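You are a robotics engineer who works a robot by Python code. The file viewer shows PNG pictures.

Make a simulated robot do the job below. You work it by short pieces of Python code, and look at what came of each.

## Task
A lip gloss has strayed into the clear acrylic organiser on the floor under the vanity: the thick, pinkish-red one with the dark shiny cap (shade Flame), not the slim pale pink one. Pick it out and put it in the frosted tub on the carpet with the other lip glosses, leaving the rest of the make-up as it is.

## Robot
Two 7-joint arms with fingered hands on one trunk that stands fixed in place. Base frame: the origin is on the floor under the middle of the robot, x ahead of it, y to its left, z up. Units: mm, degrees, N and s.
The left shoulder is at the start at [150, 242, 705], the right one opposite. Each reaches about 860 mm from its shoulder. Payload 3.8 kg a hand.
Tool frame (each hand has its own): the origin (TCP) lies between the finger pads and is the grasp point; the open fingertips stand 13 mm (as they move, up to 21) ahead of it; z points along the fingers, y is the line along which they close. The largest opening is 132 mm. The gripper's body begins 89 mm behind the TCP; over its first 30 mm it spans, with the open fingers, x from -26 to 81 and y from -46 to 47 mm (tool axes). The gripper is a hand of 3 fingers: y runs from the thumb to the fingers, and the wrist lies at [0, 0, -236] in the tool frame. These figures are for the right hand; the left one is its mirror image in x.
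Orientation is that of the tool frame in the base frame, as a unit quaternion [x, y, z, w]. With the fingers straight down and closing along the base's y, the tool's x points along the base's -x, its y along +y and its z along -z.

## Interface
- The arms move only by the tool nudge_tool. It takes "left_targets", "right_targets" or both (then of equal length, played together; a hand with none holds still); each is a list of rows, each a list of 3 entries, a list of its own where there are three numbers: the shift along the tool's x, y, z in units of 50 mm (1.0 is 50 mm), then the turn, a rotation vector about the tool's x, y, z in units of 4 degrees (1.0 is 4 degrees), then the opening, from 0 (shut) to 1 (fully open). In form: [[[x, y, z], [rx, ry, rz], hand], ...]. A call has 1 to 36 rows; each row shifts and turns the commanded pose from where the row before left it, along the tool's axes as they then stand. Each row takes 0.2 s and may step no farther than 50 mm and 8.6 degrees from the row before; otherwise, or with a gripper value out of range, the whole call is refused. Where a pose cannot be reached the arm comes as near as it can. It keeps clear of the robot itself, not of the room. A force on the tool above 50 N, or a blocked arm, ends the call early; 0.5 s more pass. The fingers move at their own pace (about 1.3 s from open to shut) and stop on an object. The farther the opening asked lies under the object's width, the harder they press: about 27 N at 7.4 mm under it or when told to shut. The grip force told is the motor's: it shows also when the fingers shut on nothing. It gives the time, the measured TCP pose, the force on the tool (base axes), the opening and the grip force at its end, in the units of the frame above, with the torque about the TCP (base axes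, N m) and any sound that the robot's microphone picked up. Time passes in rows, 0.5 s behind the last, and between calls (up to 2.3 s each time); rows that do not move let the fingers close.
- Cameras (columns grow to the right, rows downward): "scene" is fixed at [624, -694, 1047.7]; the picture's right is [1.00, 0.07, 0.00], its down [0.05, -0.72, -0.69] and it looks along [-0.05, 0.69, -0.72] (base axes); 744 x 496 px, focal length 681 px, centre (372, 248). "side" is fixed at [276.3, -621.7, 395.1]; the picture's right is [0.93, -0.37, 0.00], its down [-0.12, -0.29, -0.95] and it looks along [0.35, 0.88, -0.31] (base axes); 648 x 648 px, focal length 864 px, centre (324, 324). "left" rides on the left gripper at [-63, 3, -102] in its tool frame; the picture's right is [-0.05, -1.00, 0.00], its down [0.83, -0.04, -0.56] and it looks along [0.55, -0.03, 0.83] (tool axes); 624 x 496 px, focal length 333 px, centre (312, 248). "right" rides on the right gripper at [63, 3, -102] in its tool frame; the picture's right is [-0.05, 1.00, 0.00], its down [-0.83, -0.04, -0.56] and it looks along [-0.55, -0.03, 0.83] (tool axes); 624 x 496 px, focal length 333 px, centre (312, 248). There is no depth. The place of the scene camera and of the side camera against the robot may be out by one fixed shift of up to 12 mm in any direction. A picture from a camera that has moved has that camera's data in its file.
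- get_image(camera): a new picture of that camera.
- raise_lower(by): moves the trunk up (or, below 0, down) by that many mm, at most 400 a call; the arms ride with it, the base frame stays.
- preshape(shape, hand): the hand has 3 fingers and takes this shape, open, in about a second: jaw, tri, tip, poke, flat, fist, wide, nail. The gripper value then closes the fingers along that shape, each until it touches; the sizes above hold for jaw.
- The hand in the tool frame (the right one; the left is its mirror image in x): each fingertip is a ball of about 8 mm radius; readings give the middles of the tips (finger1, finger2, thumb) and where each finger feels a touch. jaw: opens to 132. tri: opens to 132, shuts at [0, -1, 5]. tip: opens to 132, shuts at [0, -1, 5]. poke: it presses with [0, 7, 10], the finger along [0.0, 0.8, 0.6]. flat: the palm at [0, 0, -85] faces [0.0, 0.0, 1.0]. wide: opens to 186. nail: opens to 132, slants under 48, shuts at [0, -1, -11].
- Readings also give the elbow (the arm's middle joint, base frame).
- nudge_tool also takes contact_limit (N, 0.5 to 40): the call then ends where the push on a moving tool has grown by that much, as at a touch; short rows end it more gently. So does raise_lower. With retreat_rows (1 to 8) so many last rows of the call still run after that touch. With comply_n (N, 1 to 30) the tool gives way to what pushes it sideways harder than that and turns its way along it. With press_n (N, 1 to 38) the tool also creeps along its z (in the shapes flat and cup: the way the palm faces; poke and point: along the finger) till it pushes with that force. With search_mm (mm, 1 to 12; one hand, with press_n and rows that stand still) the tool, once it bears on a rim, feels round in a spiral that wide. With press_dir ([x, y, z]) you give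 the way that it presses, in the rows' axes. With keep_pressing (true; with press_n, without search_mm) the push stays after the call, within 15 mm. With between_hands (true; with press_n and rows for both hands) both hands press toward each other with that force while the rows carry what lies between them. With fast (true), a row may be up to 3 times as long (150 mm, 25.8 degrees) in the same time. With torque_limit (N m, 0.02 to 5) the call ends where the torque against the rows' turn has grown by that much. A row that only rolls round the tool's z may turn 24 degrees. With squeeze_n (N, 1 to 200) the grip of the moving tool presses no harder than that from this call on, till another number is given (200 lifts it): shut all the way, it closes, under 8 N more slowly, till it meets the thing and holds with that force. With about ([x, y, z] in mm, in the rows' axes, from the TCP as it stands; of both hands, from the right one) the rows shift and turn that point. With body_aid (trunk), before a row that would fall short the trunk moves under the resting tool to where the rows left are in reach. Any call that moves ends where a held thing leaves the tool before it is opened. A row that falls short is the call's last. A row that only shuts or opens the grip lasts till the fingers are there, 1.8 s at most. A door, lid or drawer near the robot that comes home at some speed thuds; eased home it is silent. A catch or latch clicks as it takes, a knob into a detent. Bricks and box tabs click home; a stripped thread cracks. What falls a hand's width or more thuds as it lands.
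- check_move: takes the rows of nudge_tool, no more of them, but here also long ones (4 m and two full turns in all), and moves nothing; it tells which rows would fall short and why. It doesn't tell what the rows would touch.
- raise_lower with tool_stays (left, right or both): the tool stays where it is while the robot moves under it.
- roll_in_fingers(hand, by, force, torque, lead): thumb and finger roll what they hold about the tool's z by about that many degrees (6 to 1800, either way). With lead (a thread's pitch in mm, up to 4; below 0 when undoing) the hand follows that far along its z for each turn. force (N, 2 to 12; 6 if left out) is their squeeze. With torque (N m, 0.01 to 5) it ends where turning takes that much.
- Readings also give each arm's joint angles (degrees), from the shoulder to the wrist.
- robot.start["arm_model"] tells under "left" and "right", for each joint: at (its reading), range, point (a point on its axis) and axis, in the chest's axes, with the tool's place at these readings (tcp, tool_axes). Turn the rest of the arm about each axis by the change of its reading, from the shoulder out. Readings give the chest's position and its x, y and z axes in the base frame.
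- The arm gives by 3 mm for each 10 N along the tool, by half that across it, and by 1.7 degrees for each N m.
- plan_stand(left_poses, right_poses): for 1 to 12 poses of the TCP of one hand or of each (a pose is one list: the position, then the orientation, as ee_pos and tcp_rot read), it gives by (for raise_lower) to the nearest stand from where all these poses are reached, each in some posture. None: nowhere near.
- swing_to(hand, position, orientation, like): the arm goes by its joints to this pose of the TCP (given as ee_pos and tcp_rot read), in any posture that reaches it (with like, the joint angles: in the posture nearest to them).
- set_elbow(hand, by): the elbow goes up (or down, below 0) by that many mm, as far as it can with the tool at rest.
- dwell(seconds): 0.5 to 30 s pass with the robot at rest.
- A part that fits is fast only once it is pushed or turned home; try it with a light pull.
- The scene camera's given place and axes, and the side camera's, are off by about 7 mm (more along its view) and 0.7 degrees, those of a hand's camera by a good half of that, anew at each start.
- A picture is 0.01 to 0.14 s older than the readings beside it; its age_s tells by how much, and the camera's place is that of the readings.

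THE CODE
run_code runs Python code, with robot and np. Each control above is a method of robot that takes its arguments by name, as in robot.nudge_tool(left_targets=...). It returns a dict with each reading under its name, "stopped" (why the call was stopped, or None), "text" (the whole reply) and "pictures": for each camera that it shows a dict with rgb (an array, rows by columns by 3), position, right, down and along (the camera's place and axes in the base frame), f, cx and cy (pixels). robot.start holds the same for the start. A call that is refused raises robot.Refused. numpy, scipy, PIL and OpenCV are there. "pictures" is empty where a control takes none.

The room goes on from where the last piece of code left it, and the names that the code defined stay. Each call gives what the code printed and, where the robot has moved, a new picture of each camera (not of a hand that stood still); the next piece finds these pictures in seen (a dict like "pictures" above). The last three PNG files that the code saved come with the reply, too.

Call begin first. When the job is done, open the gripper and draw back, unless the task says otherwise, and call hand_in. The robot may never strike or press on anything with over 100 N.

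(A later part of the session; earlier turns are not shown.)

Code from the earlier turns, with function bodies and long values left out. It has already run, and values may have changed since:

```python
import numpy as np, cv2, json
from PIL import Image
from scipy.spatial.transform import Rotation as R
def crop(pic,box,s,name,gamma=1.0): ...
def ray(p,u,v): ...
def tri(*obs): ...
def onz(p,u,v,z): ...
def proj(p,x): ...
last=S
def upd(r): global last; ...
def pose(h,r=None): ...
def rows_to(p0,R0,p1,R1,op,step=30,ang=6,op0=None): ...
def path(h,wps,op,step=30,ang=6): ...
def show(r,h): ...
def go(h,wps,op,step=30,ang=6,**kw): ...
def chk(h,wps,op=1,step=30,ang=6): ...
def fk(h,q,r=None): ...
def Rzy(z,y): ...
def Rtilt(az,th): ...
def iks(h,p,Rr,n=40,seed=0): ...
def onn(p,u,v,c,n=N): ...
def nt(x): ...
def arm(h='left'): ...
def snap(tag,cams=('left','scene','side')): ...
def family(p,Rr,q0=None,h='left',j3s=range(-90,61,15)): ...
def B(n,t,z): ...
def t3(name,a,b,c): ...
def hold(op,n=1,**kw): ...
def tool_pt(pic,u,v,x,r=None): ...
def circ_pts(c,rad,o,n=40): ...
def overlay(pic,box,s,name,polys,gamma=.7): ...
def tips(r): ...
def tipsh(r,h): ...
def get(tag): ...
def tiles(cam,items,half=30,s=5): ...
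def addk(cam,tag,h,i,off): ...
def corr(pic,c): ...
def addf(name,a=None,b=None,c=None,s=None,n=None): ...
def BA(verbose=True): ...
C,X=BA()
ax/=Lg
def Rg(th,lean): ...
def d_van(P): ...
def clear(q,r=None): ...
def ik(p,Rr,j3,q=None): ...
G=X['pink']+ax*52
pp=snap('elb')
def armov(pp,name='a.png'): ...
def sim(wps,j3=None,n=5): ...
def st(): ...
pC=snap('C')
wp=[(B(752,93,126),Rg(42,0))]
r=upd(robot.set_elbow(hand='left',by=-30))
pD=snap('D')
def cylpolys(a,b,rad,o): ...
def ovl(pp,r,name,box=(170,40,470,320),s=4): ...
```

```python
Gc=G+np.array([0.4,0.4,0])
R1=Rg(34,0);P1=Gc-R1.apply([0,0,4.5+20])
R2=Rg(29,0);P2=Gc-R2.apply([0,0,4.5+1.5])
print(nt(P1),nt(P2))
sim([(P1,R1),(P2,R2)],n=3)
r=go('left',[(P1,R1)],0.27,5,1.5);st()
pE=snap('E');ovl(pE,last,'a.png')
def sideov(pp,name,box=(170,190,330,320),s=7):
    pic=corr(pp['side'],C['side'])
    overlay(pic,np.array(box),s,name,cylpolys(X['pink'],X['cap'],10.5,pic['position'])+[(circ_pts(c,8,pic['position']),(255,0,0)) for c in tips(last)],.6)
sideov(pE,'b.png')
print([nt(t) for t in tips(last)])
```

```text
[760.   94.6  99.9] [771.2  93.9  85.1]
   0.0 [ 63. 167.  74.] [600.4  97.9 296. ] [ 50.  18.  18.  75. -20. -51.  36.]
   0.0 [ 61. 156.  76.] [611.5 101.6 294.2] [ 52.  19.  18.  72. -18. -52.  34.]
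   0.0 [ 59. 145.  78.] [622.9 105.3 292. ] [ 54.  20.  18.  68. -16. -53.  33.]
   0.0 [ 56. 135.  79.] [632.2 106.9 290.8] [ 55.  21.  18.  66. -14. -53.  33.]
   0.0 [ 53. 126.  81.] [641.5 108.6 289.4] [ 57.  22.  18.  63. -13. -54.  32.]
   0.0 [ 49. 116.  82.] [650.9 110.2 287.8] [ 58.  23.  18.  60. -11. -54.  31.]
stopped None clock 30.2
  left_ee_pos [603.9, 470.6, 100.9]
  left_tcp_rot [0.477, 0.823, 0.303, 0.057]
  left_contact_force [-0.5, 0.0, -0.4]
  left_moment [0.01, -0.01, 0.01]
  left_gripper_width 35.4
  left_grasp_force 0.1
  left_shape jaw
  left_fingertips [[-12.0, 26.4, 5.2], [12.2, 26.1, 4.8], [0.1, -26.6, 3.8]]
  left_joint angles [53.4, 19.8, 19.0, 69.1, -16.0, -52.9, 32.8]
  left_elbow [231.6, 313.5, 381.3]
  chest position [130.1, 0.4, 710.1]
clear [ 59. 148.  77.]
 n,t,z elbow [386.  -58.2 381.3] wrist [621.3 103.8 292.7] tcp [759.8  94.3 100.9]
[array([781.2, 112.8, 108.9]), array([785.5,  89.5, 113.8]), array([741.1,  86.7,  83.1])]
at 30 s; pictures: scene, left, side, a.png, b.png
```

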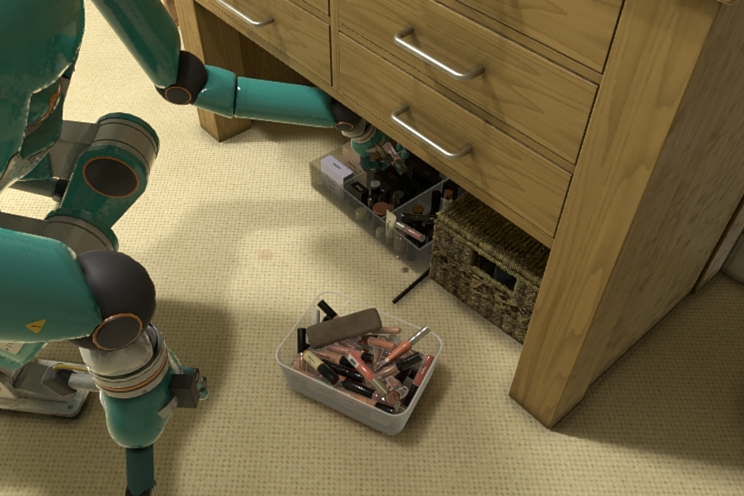

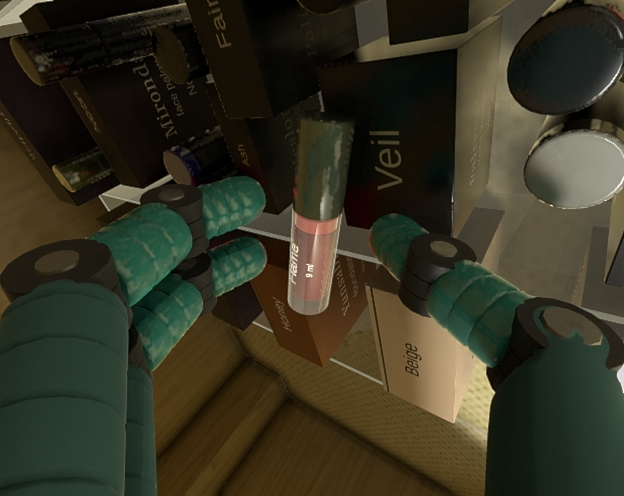

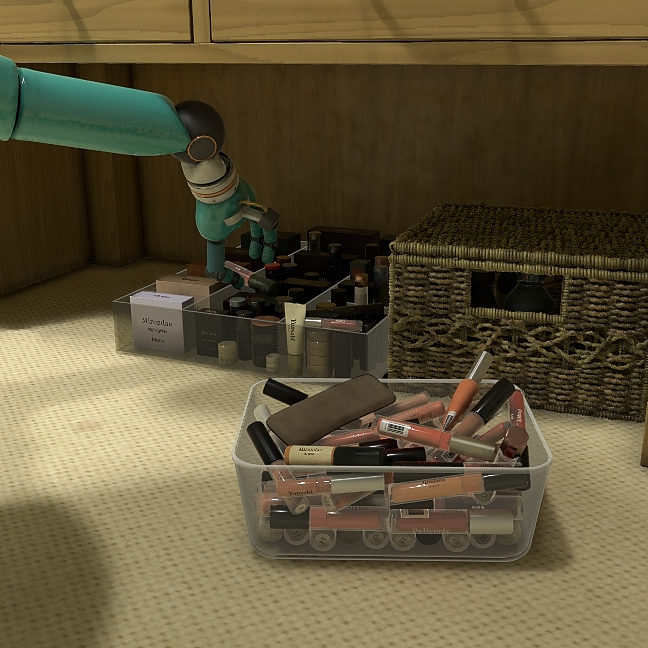

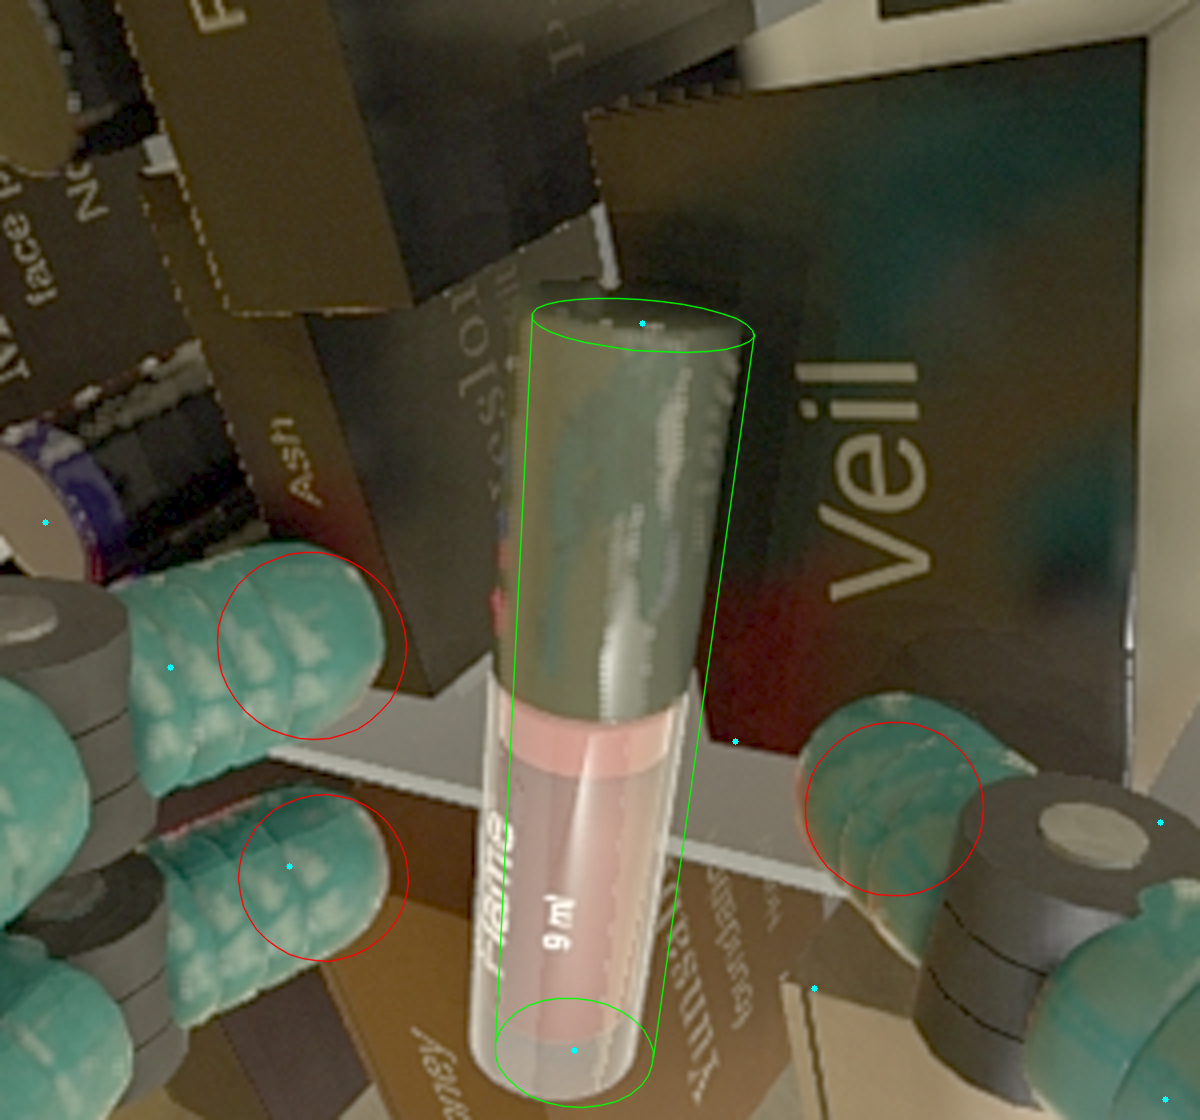

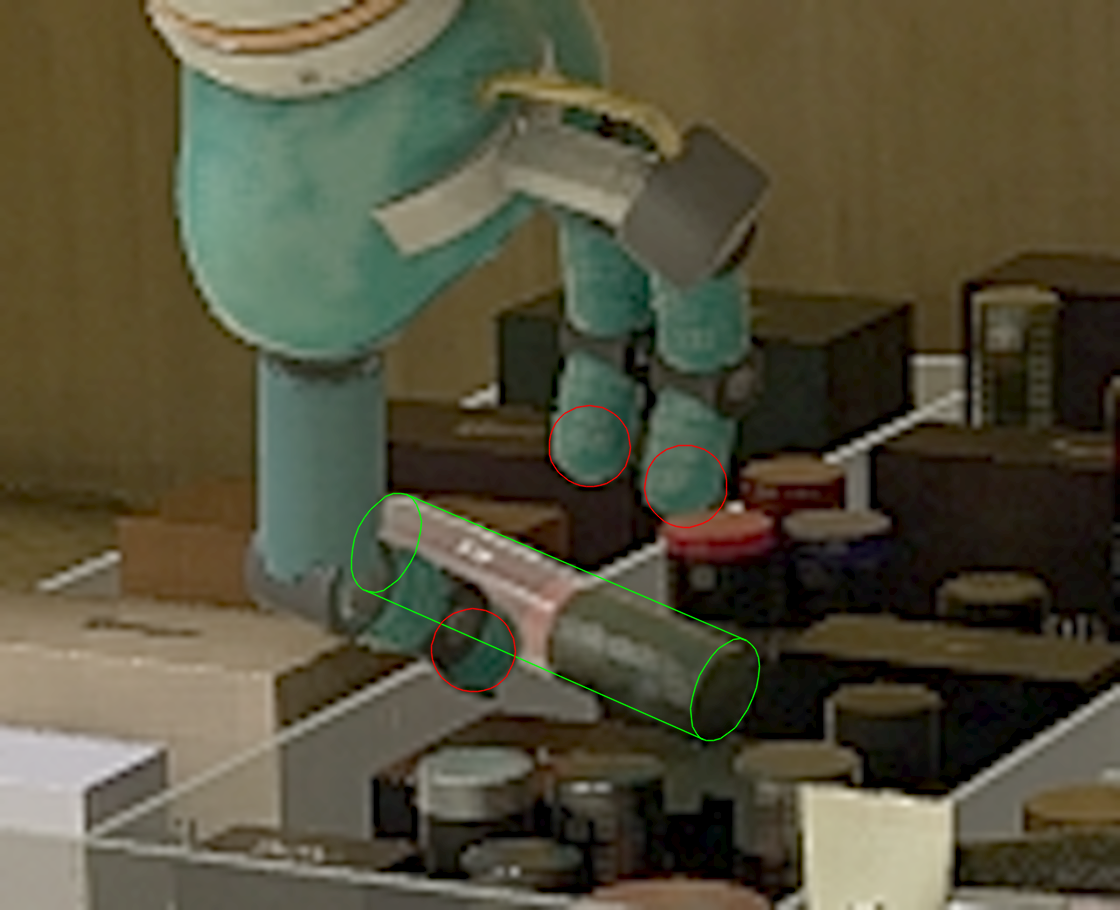

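```python
P2b=P2+ax*1.5
r=go('left',[(P2b,R2)],0.27,3,1,contact_limit=3);st();print(r['text'].split('right_ee')[0][-400:])
pF=snap('F');ovl(pF,last,'a.png');sideov(pF,'b.png')
print([nt(t) for t in tips(last)])
p,Rr=pose('left');print('gloss in tool',Rr.inv().apply(X['pink']-p).round(1),Rr.inv().apply(X['cap']-p).round(1))
```

```text
stopped stopped in row 7 (left hand): the force on the tool changed by as much as was asked; the commanded pose now lies on the row's line, as far along as the tool got clock 32.5
  left_ee_pos [612.9, 475.9, 86.3]
  left_tcp_rot [0.476, 0.839, 0.263, 0.034]
  left_contact_force [-0.7, -0.7, 0.5]
  left_moment [-0.01, -0.01, 0.01]
  left_gripper_width 35.3
  left_grasp_force 0.1
  left_shape jaw
  left_fingertips [[-12.0, 26.4, 5.2], [12.2, 26.1, 4.8], [0.3, -25.9, 3.7]]
  left_touch [None, None, [-4.9, -29.5, 14.2]]
  left_joint angles [59.1, 22.4, 19.8, 59.4, -12.4, -54.0, 30.5]
  left_elbow [266.8, 320.5, 394.0]
  chest position [130.0, 0.4, 710.1]
clear [ 49. 118.  81.]
 n,t,z elbow [414.5 -37.2 392.7] wrist [651.3 113.1 288.8] tcp [769.9  96.9  86.3]
, 86.3]
left_tcp_rot: [0.476, 0.839, 0.263, 0.034]
left_contact_force: [-0.7, -0.7, 0.5]
left_moment: [-0.01, -0.01, 0.01]
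left_gripper_width: 35.3
left_grasp_force: 0.1
left_shape: jaw
left_fingertips: [[-12.0, 26.4, 5.2], [12.2, 26.1, 4.8], [0.3, -25.9, 3.7]]
left_touch: [-, -, [-4.9, -29.5, 14.2]]
left_joint angles: [59.1, 22.4, 19.8, 59.4, -12.4, -54.0, 30.5]
left_elbow: [266.8, 320.5, 394.0]

[array([792.4, 115. ,  92. ]), array([796.6,  91.6,  96.9]), array([750. ,  89.5,  70.9])]
gloss in tool [54.8 -0.4  7.7] [-32.9  -0.9   7.5]
at 32 s; pictures: scene, left, side, a.png, b.png
```

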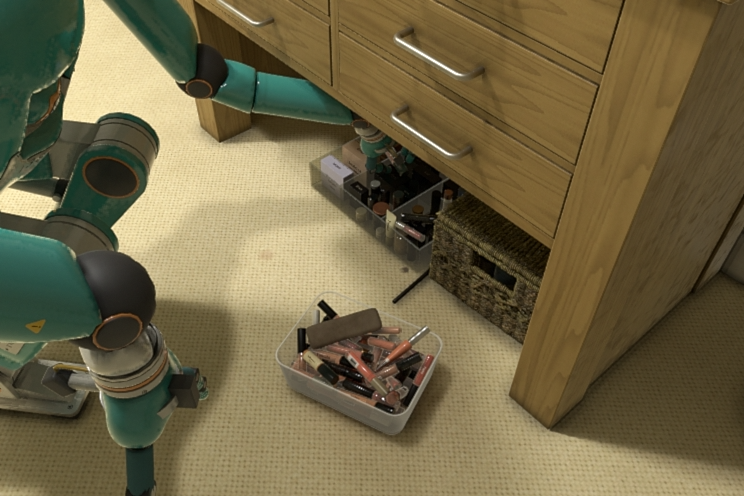

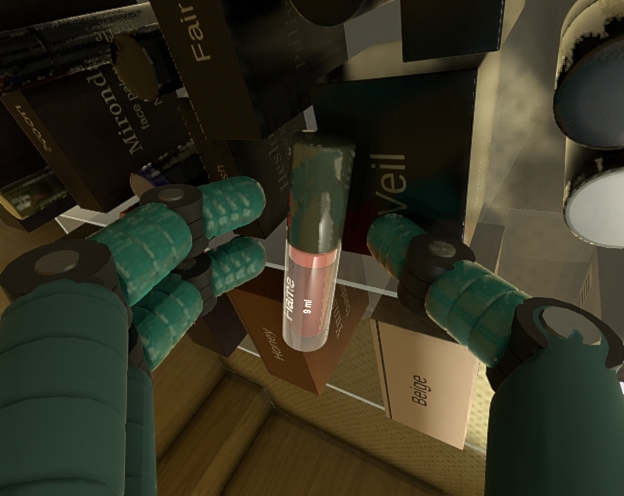

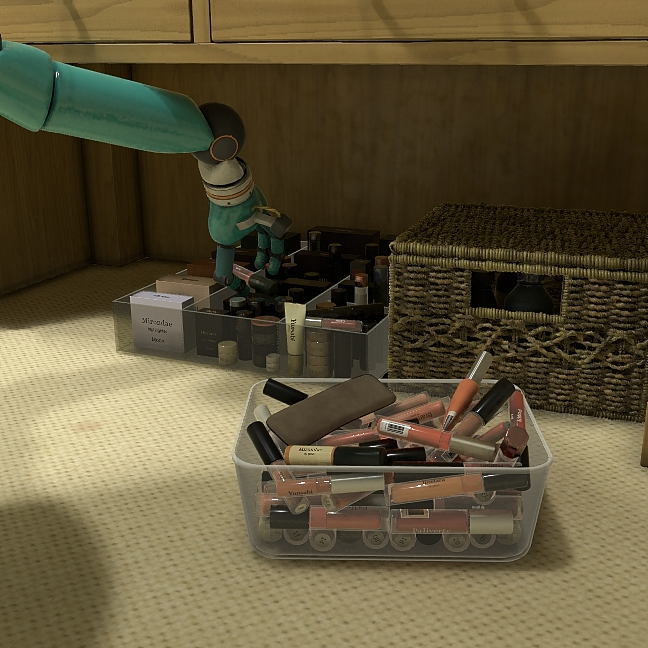

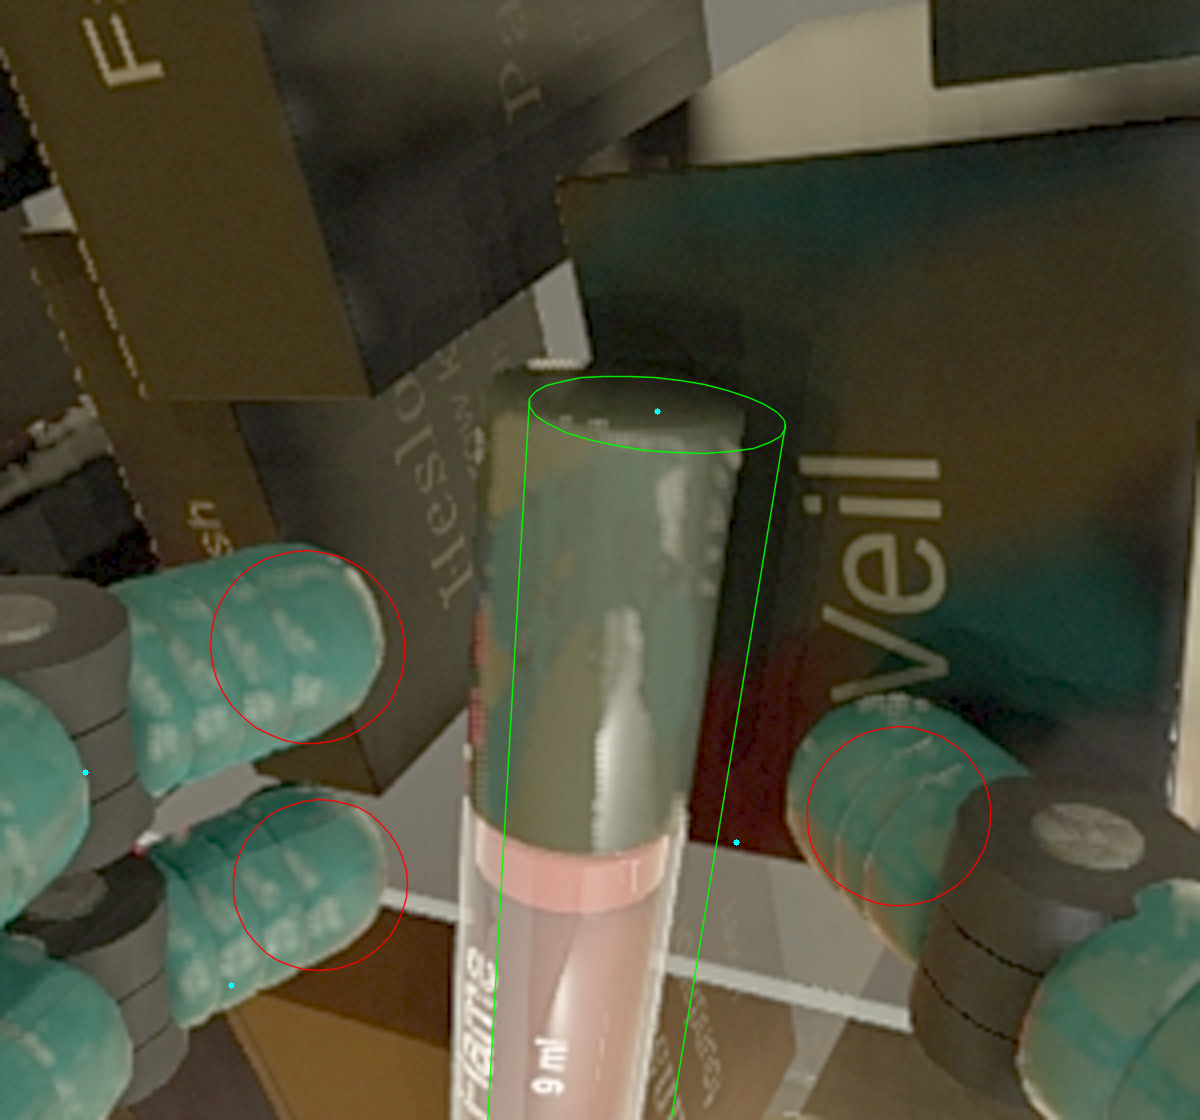

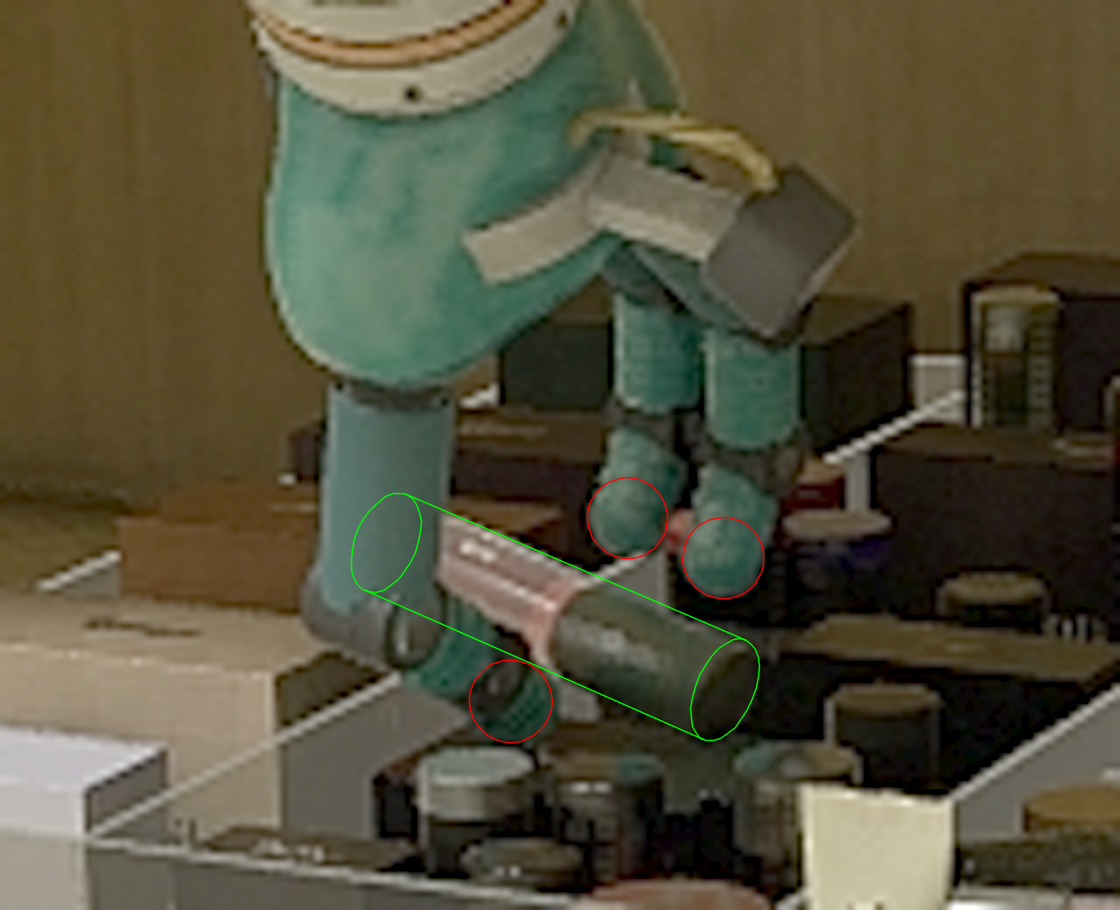

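```python
r=upd(robot.nudge_tool(left_targets=[[[0,1/50,0],[0,0,0],0.205],[[0,0,0],[0,0,0],0.205]]));show(r,'left')
r=upd(robot.nudge_tool(left_targets=[[[0,0,1/50],[0,0,0],0.205]]*3,contact_limit=2));show(r,'left');st()
pG=snap('G');ovl(pG,last,'a.png');sideov(pG,'b.png')
print([nt(t) for t in tips(last)])
p,Rr=pose('left');print('gloss in tool',Rr.inv().apply(X['pink']-p).round(1),Rr.inv().apply(X['cap']-p).round(1))
```

```text
stopped None clock 33.4
  left_ee_pos [614.6, 475.4, 83.8]
  left_tcp_rot [0.476, 0.839, 0.263, 0.034]
  left_contact_force [-0.2, 0.4, 0.1]
  left_moment [0.01, 0.0, 0.02]
  left_gripper_width 26.4
  left_grasp_force 0.0
  left_shape jaw
  left_fingertips [[-11.9, 22.1, 6.0], [11.9, 21.7, 5.5], [-0.2, -23.4, 4.5]]
  left_touch [None, None, [-4.9, -24.9, 14.9]]
  left_joint angles [59.2, 22.4, 19.8, 59.1, -12.4, -53.8, 30.6]
  left_elbow [267.6, 316.9, 393.9]
  chest position [130.1, 0.4, 710.0]
stopped stopped in row 1 (left hand): the force on the tool changed by as much as was asked; the commanded pose now lies on the row's line, as far along as the tool got clock 34.0
  left_ee_pos [614.8, 475.5, 84.1]
  left_tcp_rot [0.476, 0.839, 0.263, 0.034]
  left_contact_force [-1.0, 0.8, 0.4]
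  left_moment [0.02, -0.01, 0.01]
  left_gripper_width 26.6
  left_grasp_force 0.0
  left_shape jaw
  left_fingertips [[-11.7, 20.9, 5.7], [11.8, 21.7, 5.6], [-0.2, -23.4, 4.5]]
  left_joint angles [59.2, 22.4, 19.8, 59.1, -12.4, -53.8, 30.6]
  left_elbow [267.6, 316.9, 393.9]
  chest position [130.1, 0.4, 710.1]
clear [ 49. 117.  82.]
 n,t,z elbow [414.8 -36.6 392.9] wrist [651.4 113.3 288. ] tcp [771.   98.5  84.1]
[array([789.2, 114.8,  86.8]), array([794.3,  92.4,  91.8]), array([753.5,  92.2,  69.1])]
gloss in tool [56.6 -0.7  5.4] [-31.2  -1.2   5.2]
at 34 s; pictures: scene, left, side, a.png, b.png
```

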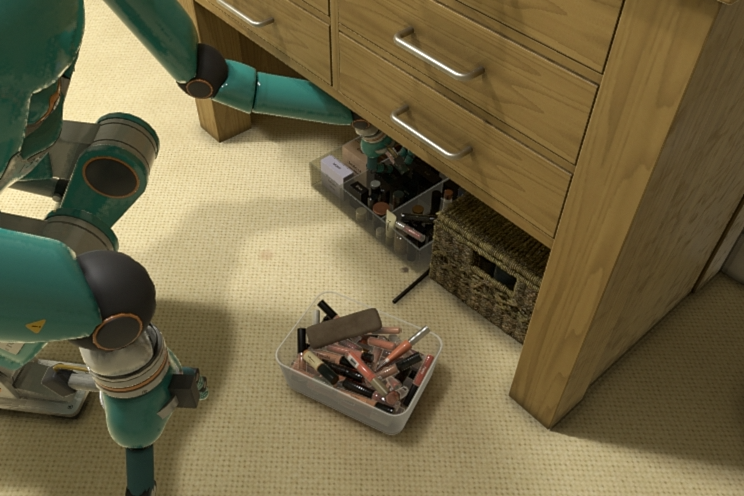

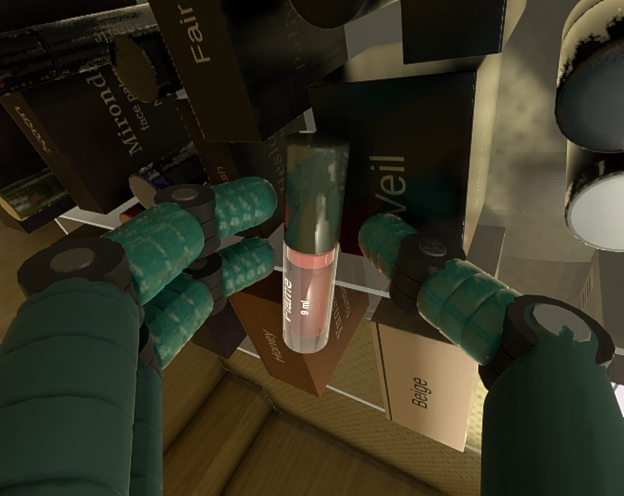

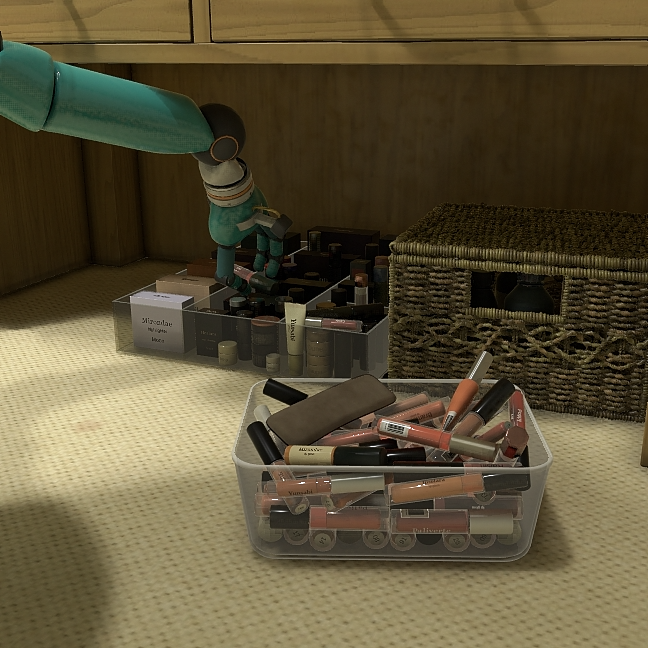

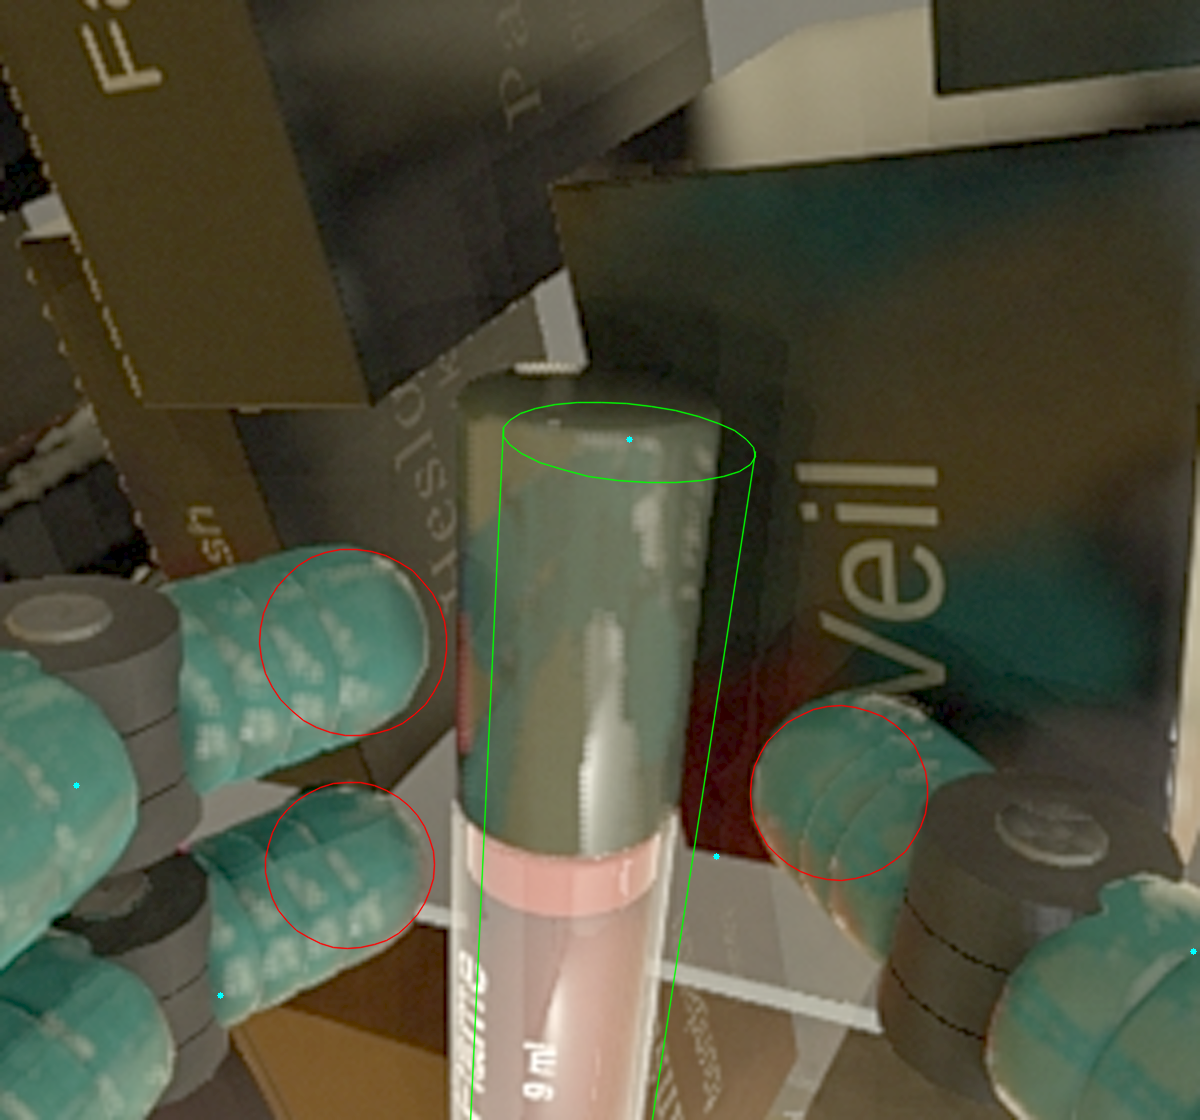

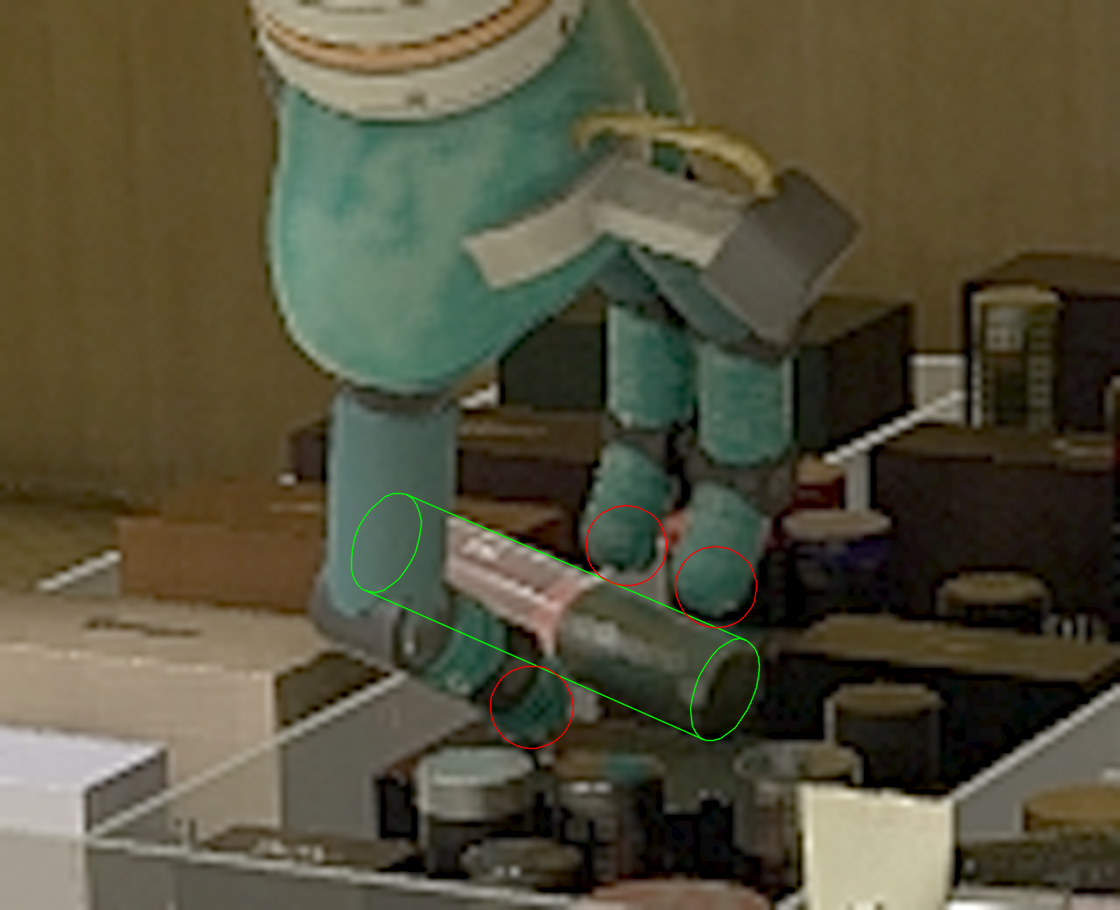

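```python
r=upd(robot.nudge_tool(left_targets=[[[0,1.5/50,1/50],[0,0,0],0.205],[[0,0,0],[0,0,0],0.0],[[0,0,0],[0,0,0],0.0],[[0,0,0],[0,0,0],0.0]],squeeze_n=7));show(r,'left');st()
pH=snap('H');ovl(pH,last,'a.png');sideov(pH,'b.png')
```

```text
stopped None clock 35.5
  left_ee_pos [614.6, 477.9, 84.8]
  left_tcp_rot [0.476, 0.838, 0.264, 0.035]
  left_contact_force [-0.2, 0.7, 1.8]
  left_mean force [0.47, 0.01, 0.73]
  left_moment [0.0, 0.02, -0.01]
  left_gripper_width 13.5
  left_grasp_force 4.8
  left_shape jaw
  left_fingertips [[-12.2, 15.2, 5.7], [12.0, 14.4, 5.7], [-0.1, -16.2, 3.9]]
  left_touch [[-11.5, 9.8, 9.4], [11.4, 10.0, 8.3], [0.3, -10.2, 7.9]]
  left_joint angles [59.5, 22.6, 19.8, 58.6, -12.4, -53.5, 30.5]
  left_elbow [267.8, 318.5, 393.5]
  chest position [130.1, 0.4, 710.1]
clear [ 49. 115.  82.]
 n,t,z elbow [416.6 -35.7 393.7] wrist [653.3 113.7 288.1] tcp [772.5  96.7  84.8]
at 36 s; pictures: scene, left, side, a.png, b.png
```

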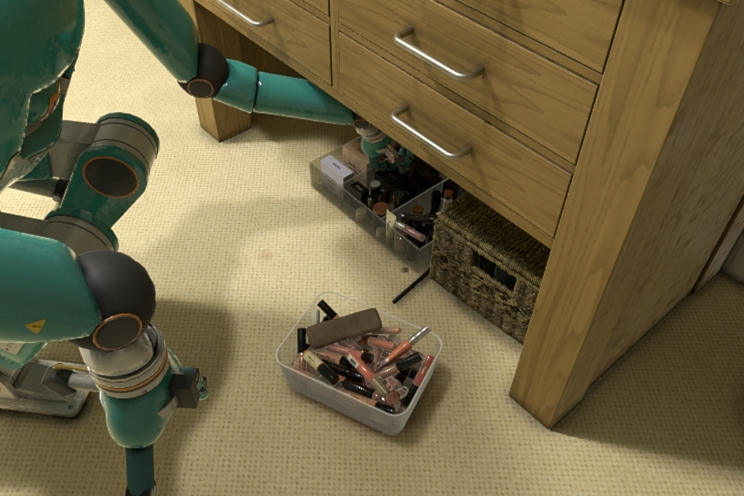

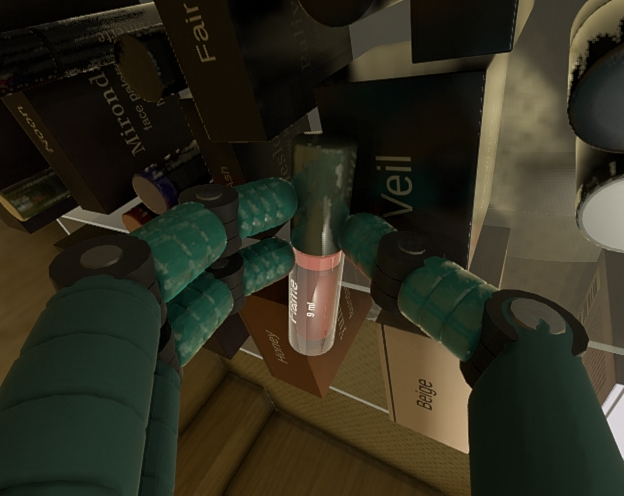

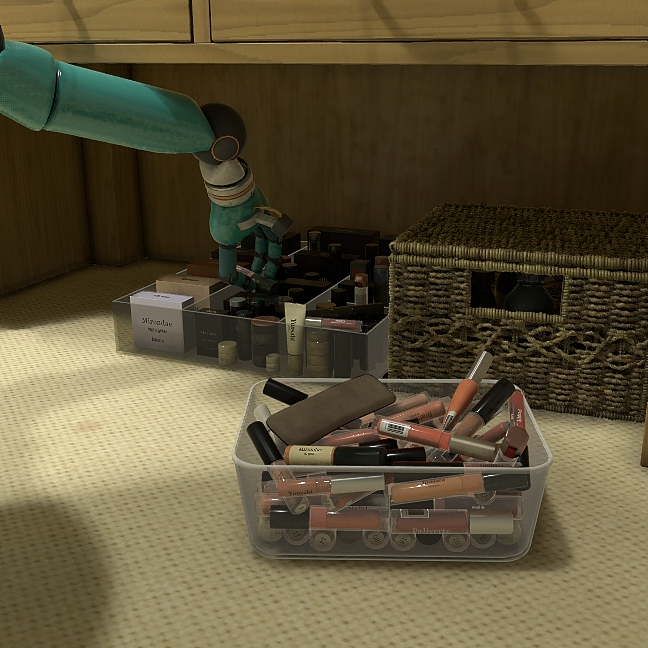

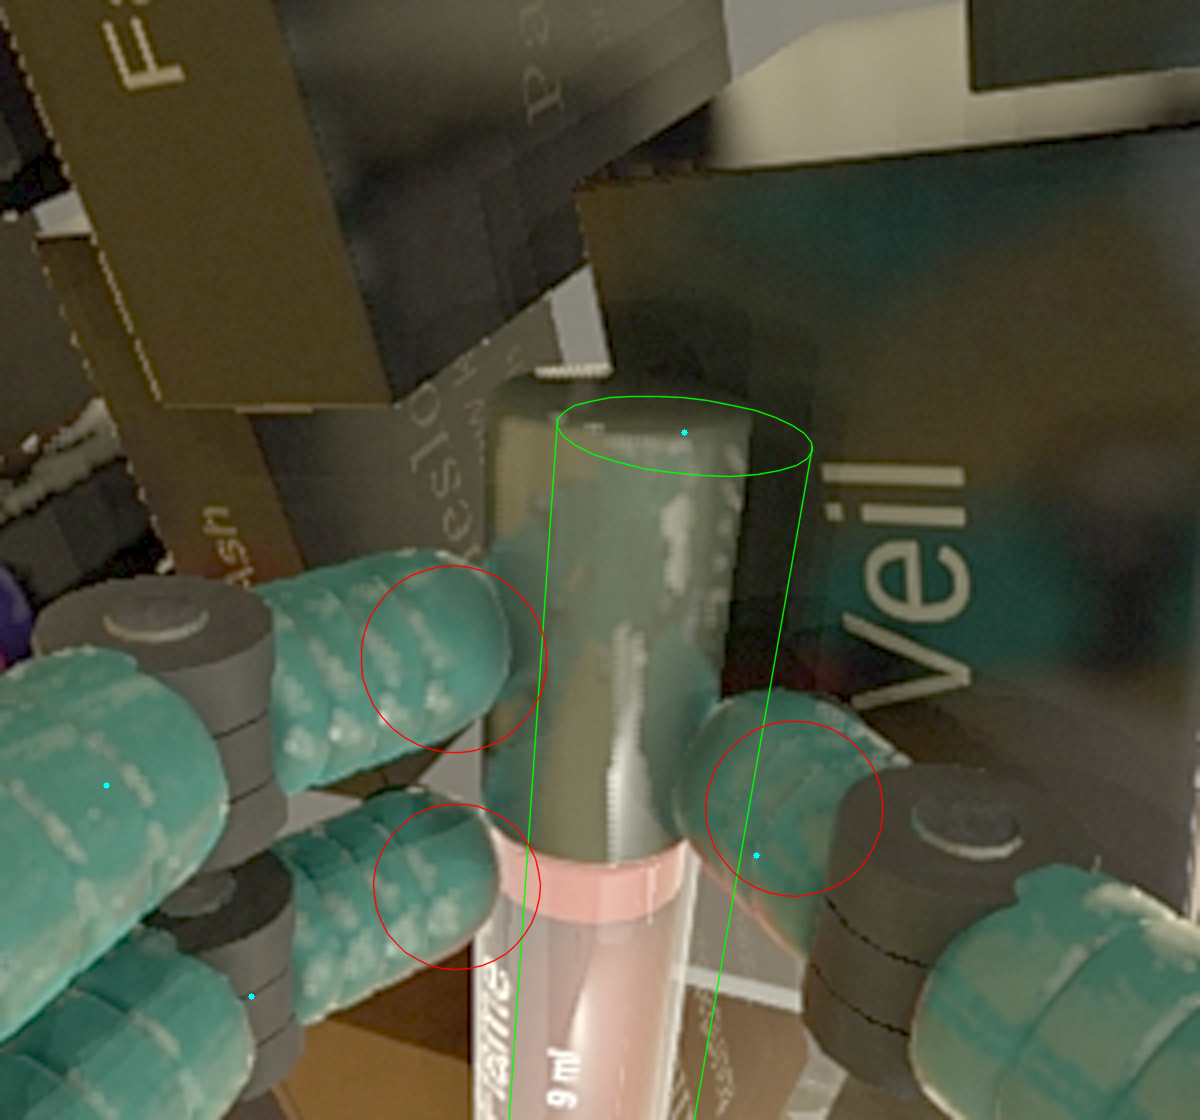

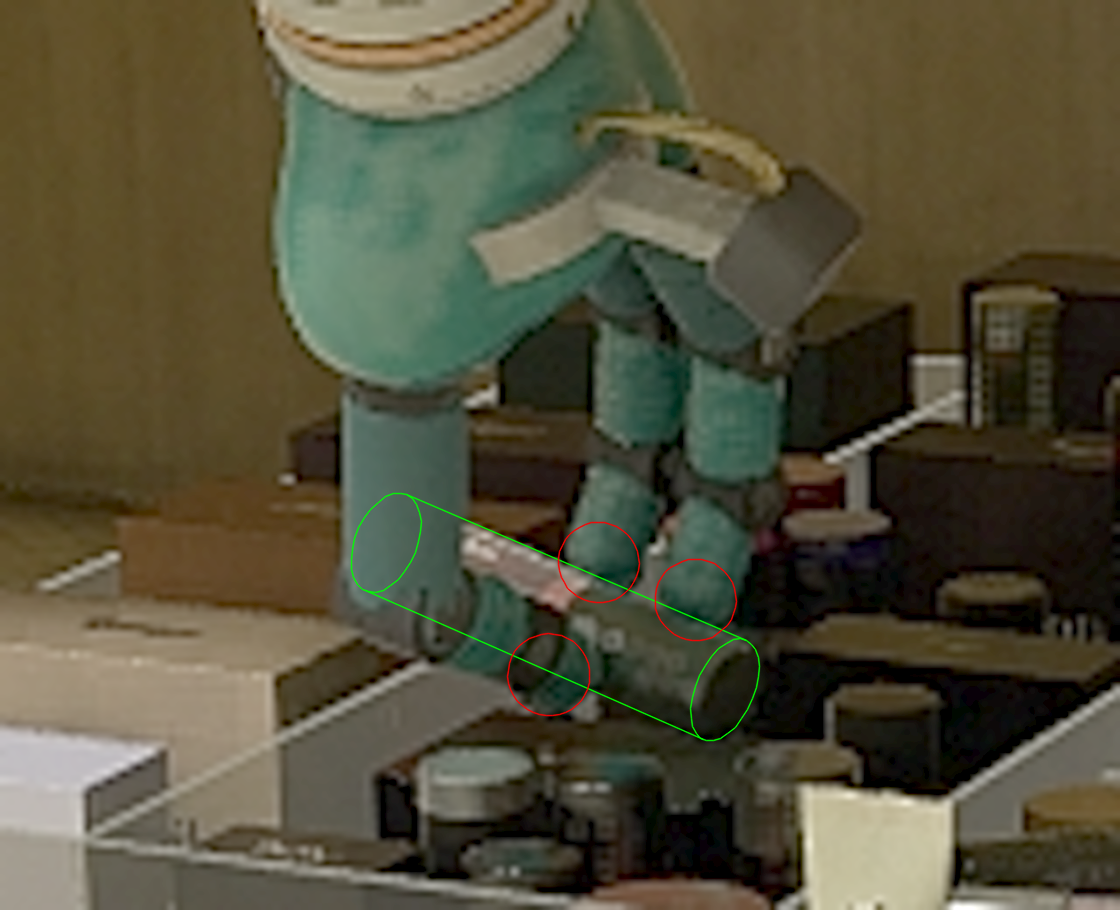

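```python
r=upd(robot.dwell(seconds=1.5));show(r,'left');print([l for l in r['text'].split('\n') if not l.startswith('right') and not l.startswith('left_')])
```

```text
stopped None clock 37.0
  left_ee_pos [614.5, 477.9, 84.8]
  left_tcp_rot [0.476, 0.838, 0.264, 0.035]
  left_contact_force [0.0, 0.9, 1.6]
  left_mean force [0.49, 0.06, 0.79]
  left_moment [0.0, 0.01, 0.01]
  left_gripper_width 13.4
  left_grasp_force 5.2
  left_shape jaw
  left_fingertips [[-12.2, 15.2, 5.7], [12.0, 14.4, 5.7], [-0.1, -16.2, 3.9]]
  left_touch [[-13.1, 8.8, 8.9], [11.7, 10.3, 8.8], [-0.3, -9.8, 7.5]]
  left_joint angles [59.5, 22.6, 19.8, 58.6, -12.4, -53.6, 30.5]
  left_elbow [267.8, 318.5, 393.5]
  chest position [130.1, 0.4, 710.1]
['clock: 37.0', 'trunk travel left (down, up): [0.0, 481.0]', 'chest position: [130.1, 0.4, 710.1]', 'chest axes: [[0.6747, 0.0, -0.7381], [0.0, 1.0, 0.0], [0.7381, 0.0, 0.6747]]']
at 37 s; pictures: scene, side
```

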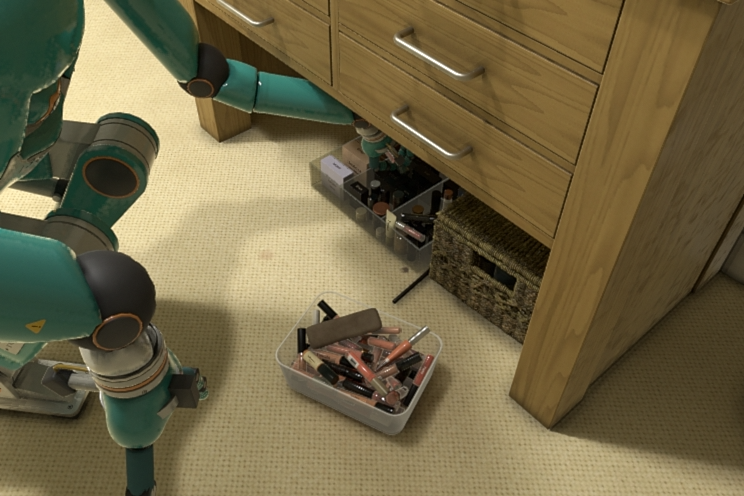

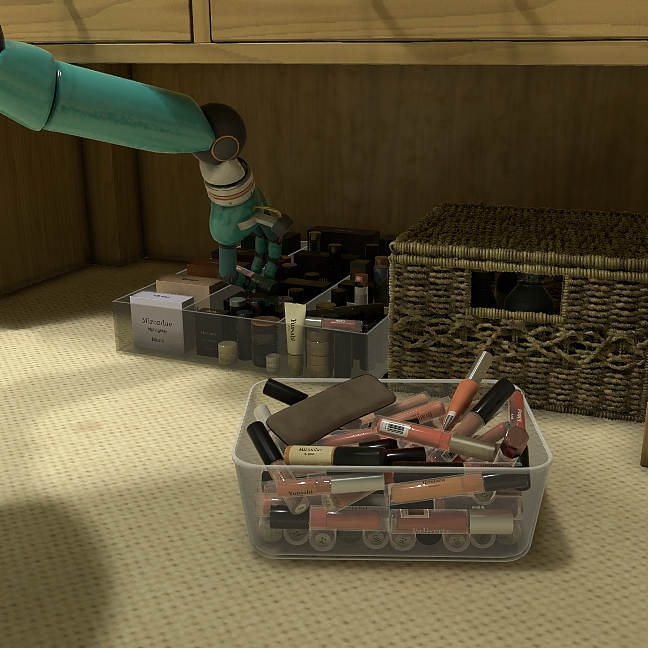

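```python
r=upd(robot.nudge_tool(left_targets=[[[0,0,0],[0,0,0],0.165]]*2));show(r,'left')
r=upd(robot.nudge_tool(left_targets=[[[0.3/50,0,1/50],[0,0,0],0.165]]*5,contact_limit=2));show(r,'left');st()
pI=snap('I');ovl(pI,last,'a.png');sideov(pI,'b.png')
print([nt(t) for t in tips(last)])
```

```text
stopped None clock 38.4
  left_ee_pos [614.4, 477.8, 84.5]
  left_tcp_rot [0.476, 0.839, 0.263, 0.034]
  left_contact_force [0.8, -0.2, 0.3]
  left_mean force [0.05, 0.1, 0.37]
  left_moment [0.02, -0.03, -0.01]
  left_gripper_width 22.2
  left_grasp_force 0.1
  left_shape jaw
  left_fingertips [[-11.7, 19.3, 5.0], [12.2, 19.3, 5.2], [0.4, -19.9, 3.9]]
  left_joint angles [59.5, 22.6, 19.8, 58.5, -12.3, -53.5, 30.5]
  left_elbow [265.8, 317.7, 394.3]
  chest position [130.1, 0.4, 710.1]
stopped stopped in row 5 (left hand): the force on the tool changed by as much as was asked; the commanded pose now lies on the row's line, as far along as the tool got clock 40.2
  left_ee_pos [615.9, 481.5, 82.4]
  left_tcp_rot [0.476, 0.839, 0.263, 0.034]
  left_contact_force [0.0, -0.6, 1.2]
  left_moment [-0.02, 0.02, 0.02]
  left_gripper_width 22.9
  left_grasp_force 0.1
  left_shape jaw
  left_fingertips [[-11.7, 19.3, 5.0], [12.2, 19.3, 5.2], [0.4, -19.9, 3.9]]
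  left_touch [None, None, [-5.1, -21.0, 14.3]]
  left_joint angles [60.0, 23.0, 19.9, 57.0, -12.2, -52.6, 30.5]
  left_elbow [274.8, 320.8, 396.9]
  chest position [130.1, 0.4, 710.1]
clear [ 48. 112.  85.]
 n,t,z elbow [419.8 -34.4 395.2] wrist [656.3 112.  285.2] tcp [776.   95.   82.4]
[array([792.5, 111. ,  85. ]), array([797.2,  88. ,  89.4]), array([761.3,  89.1,  69.7])]
at 40 s; pictures: scene, left, side, a.png, b.png
```

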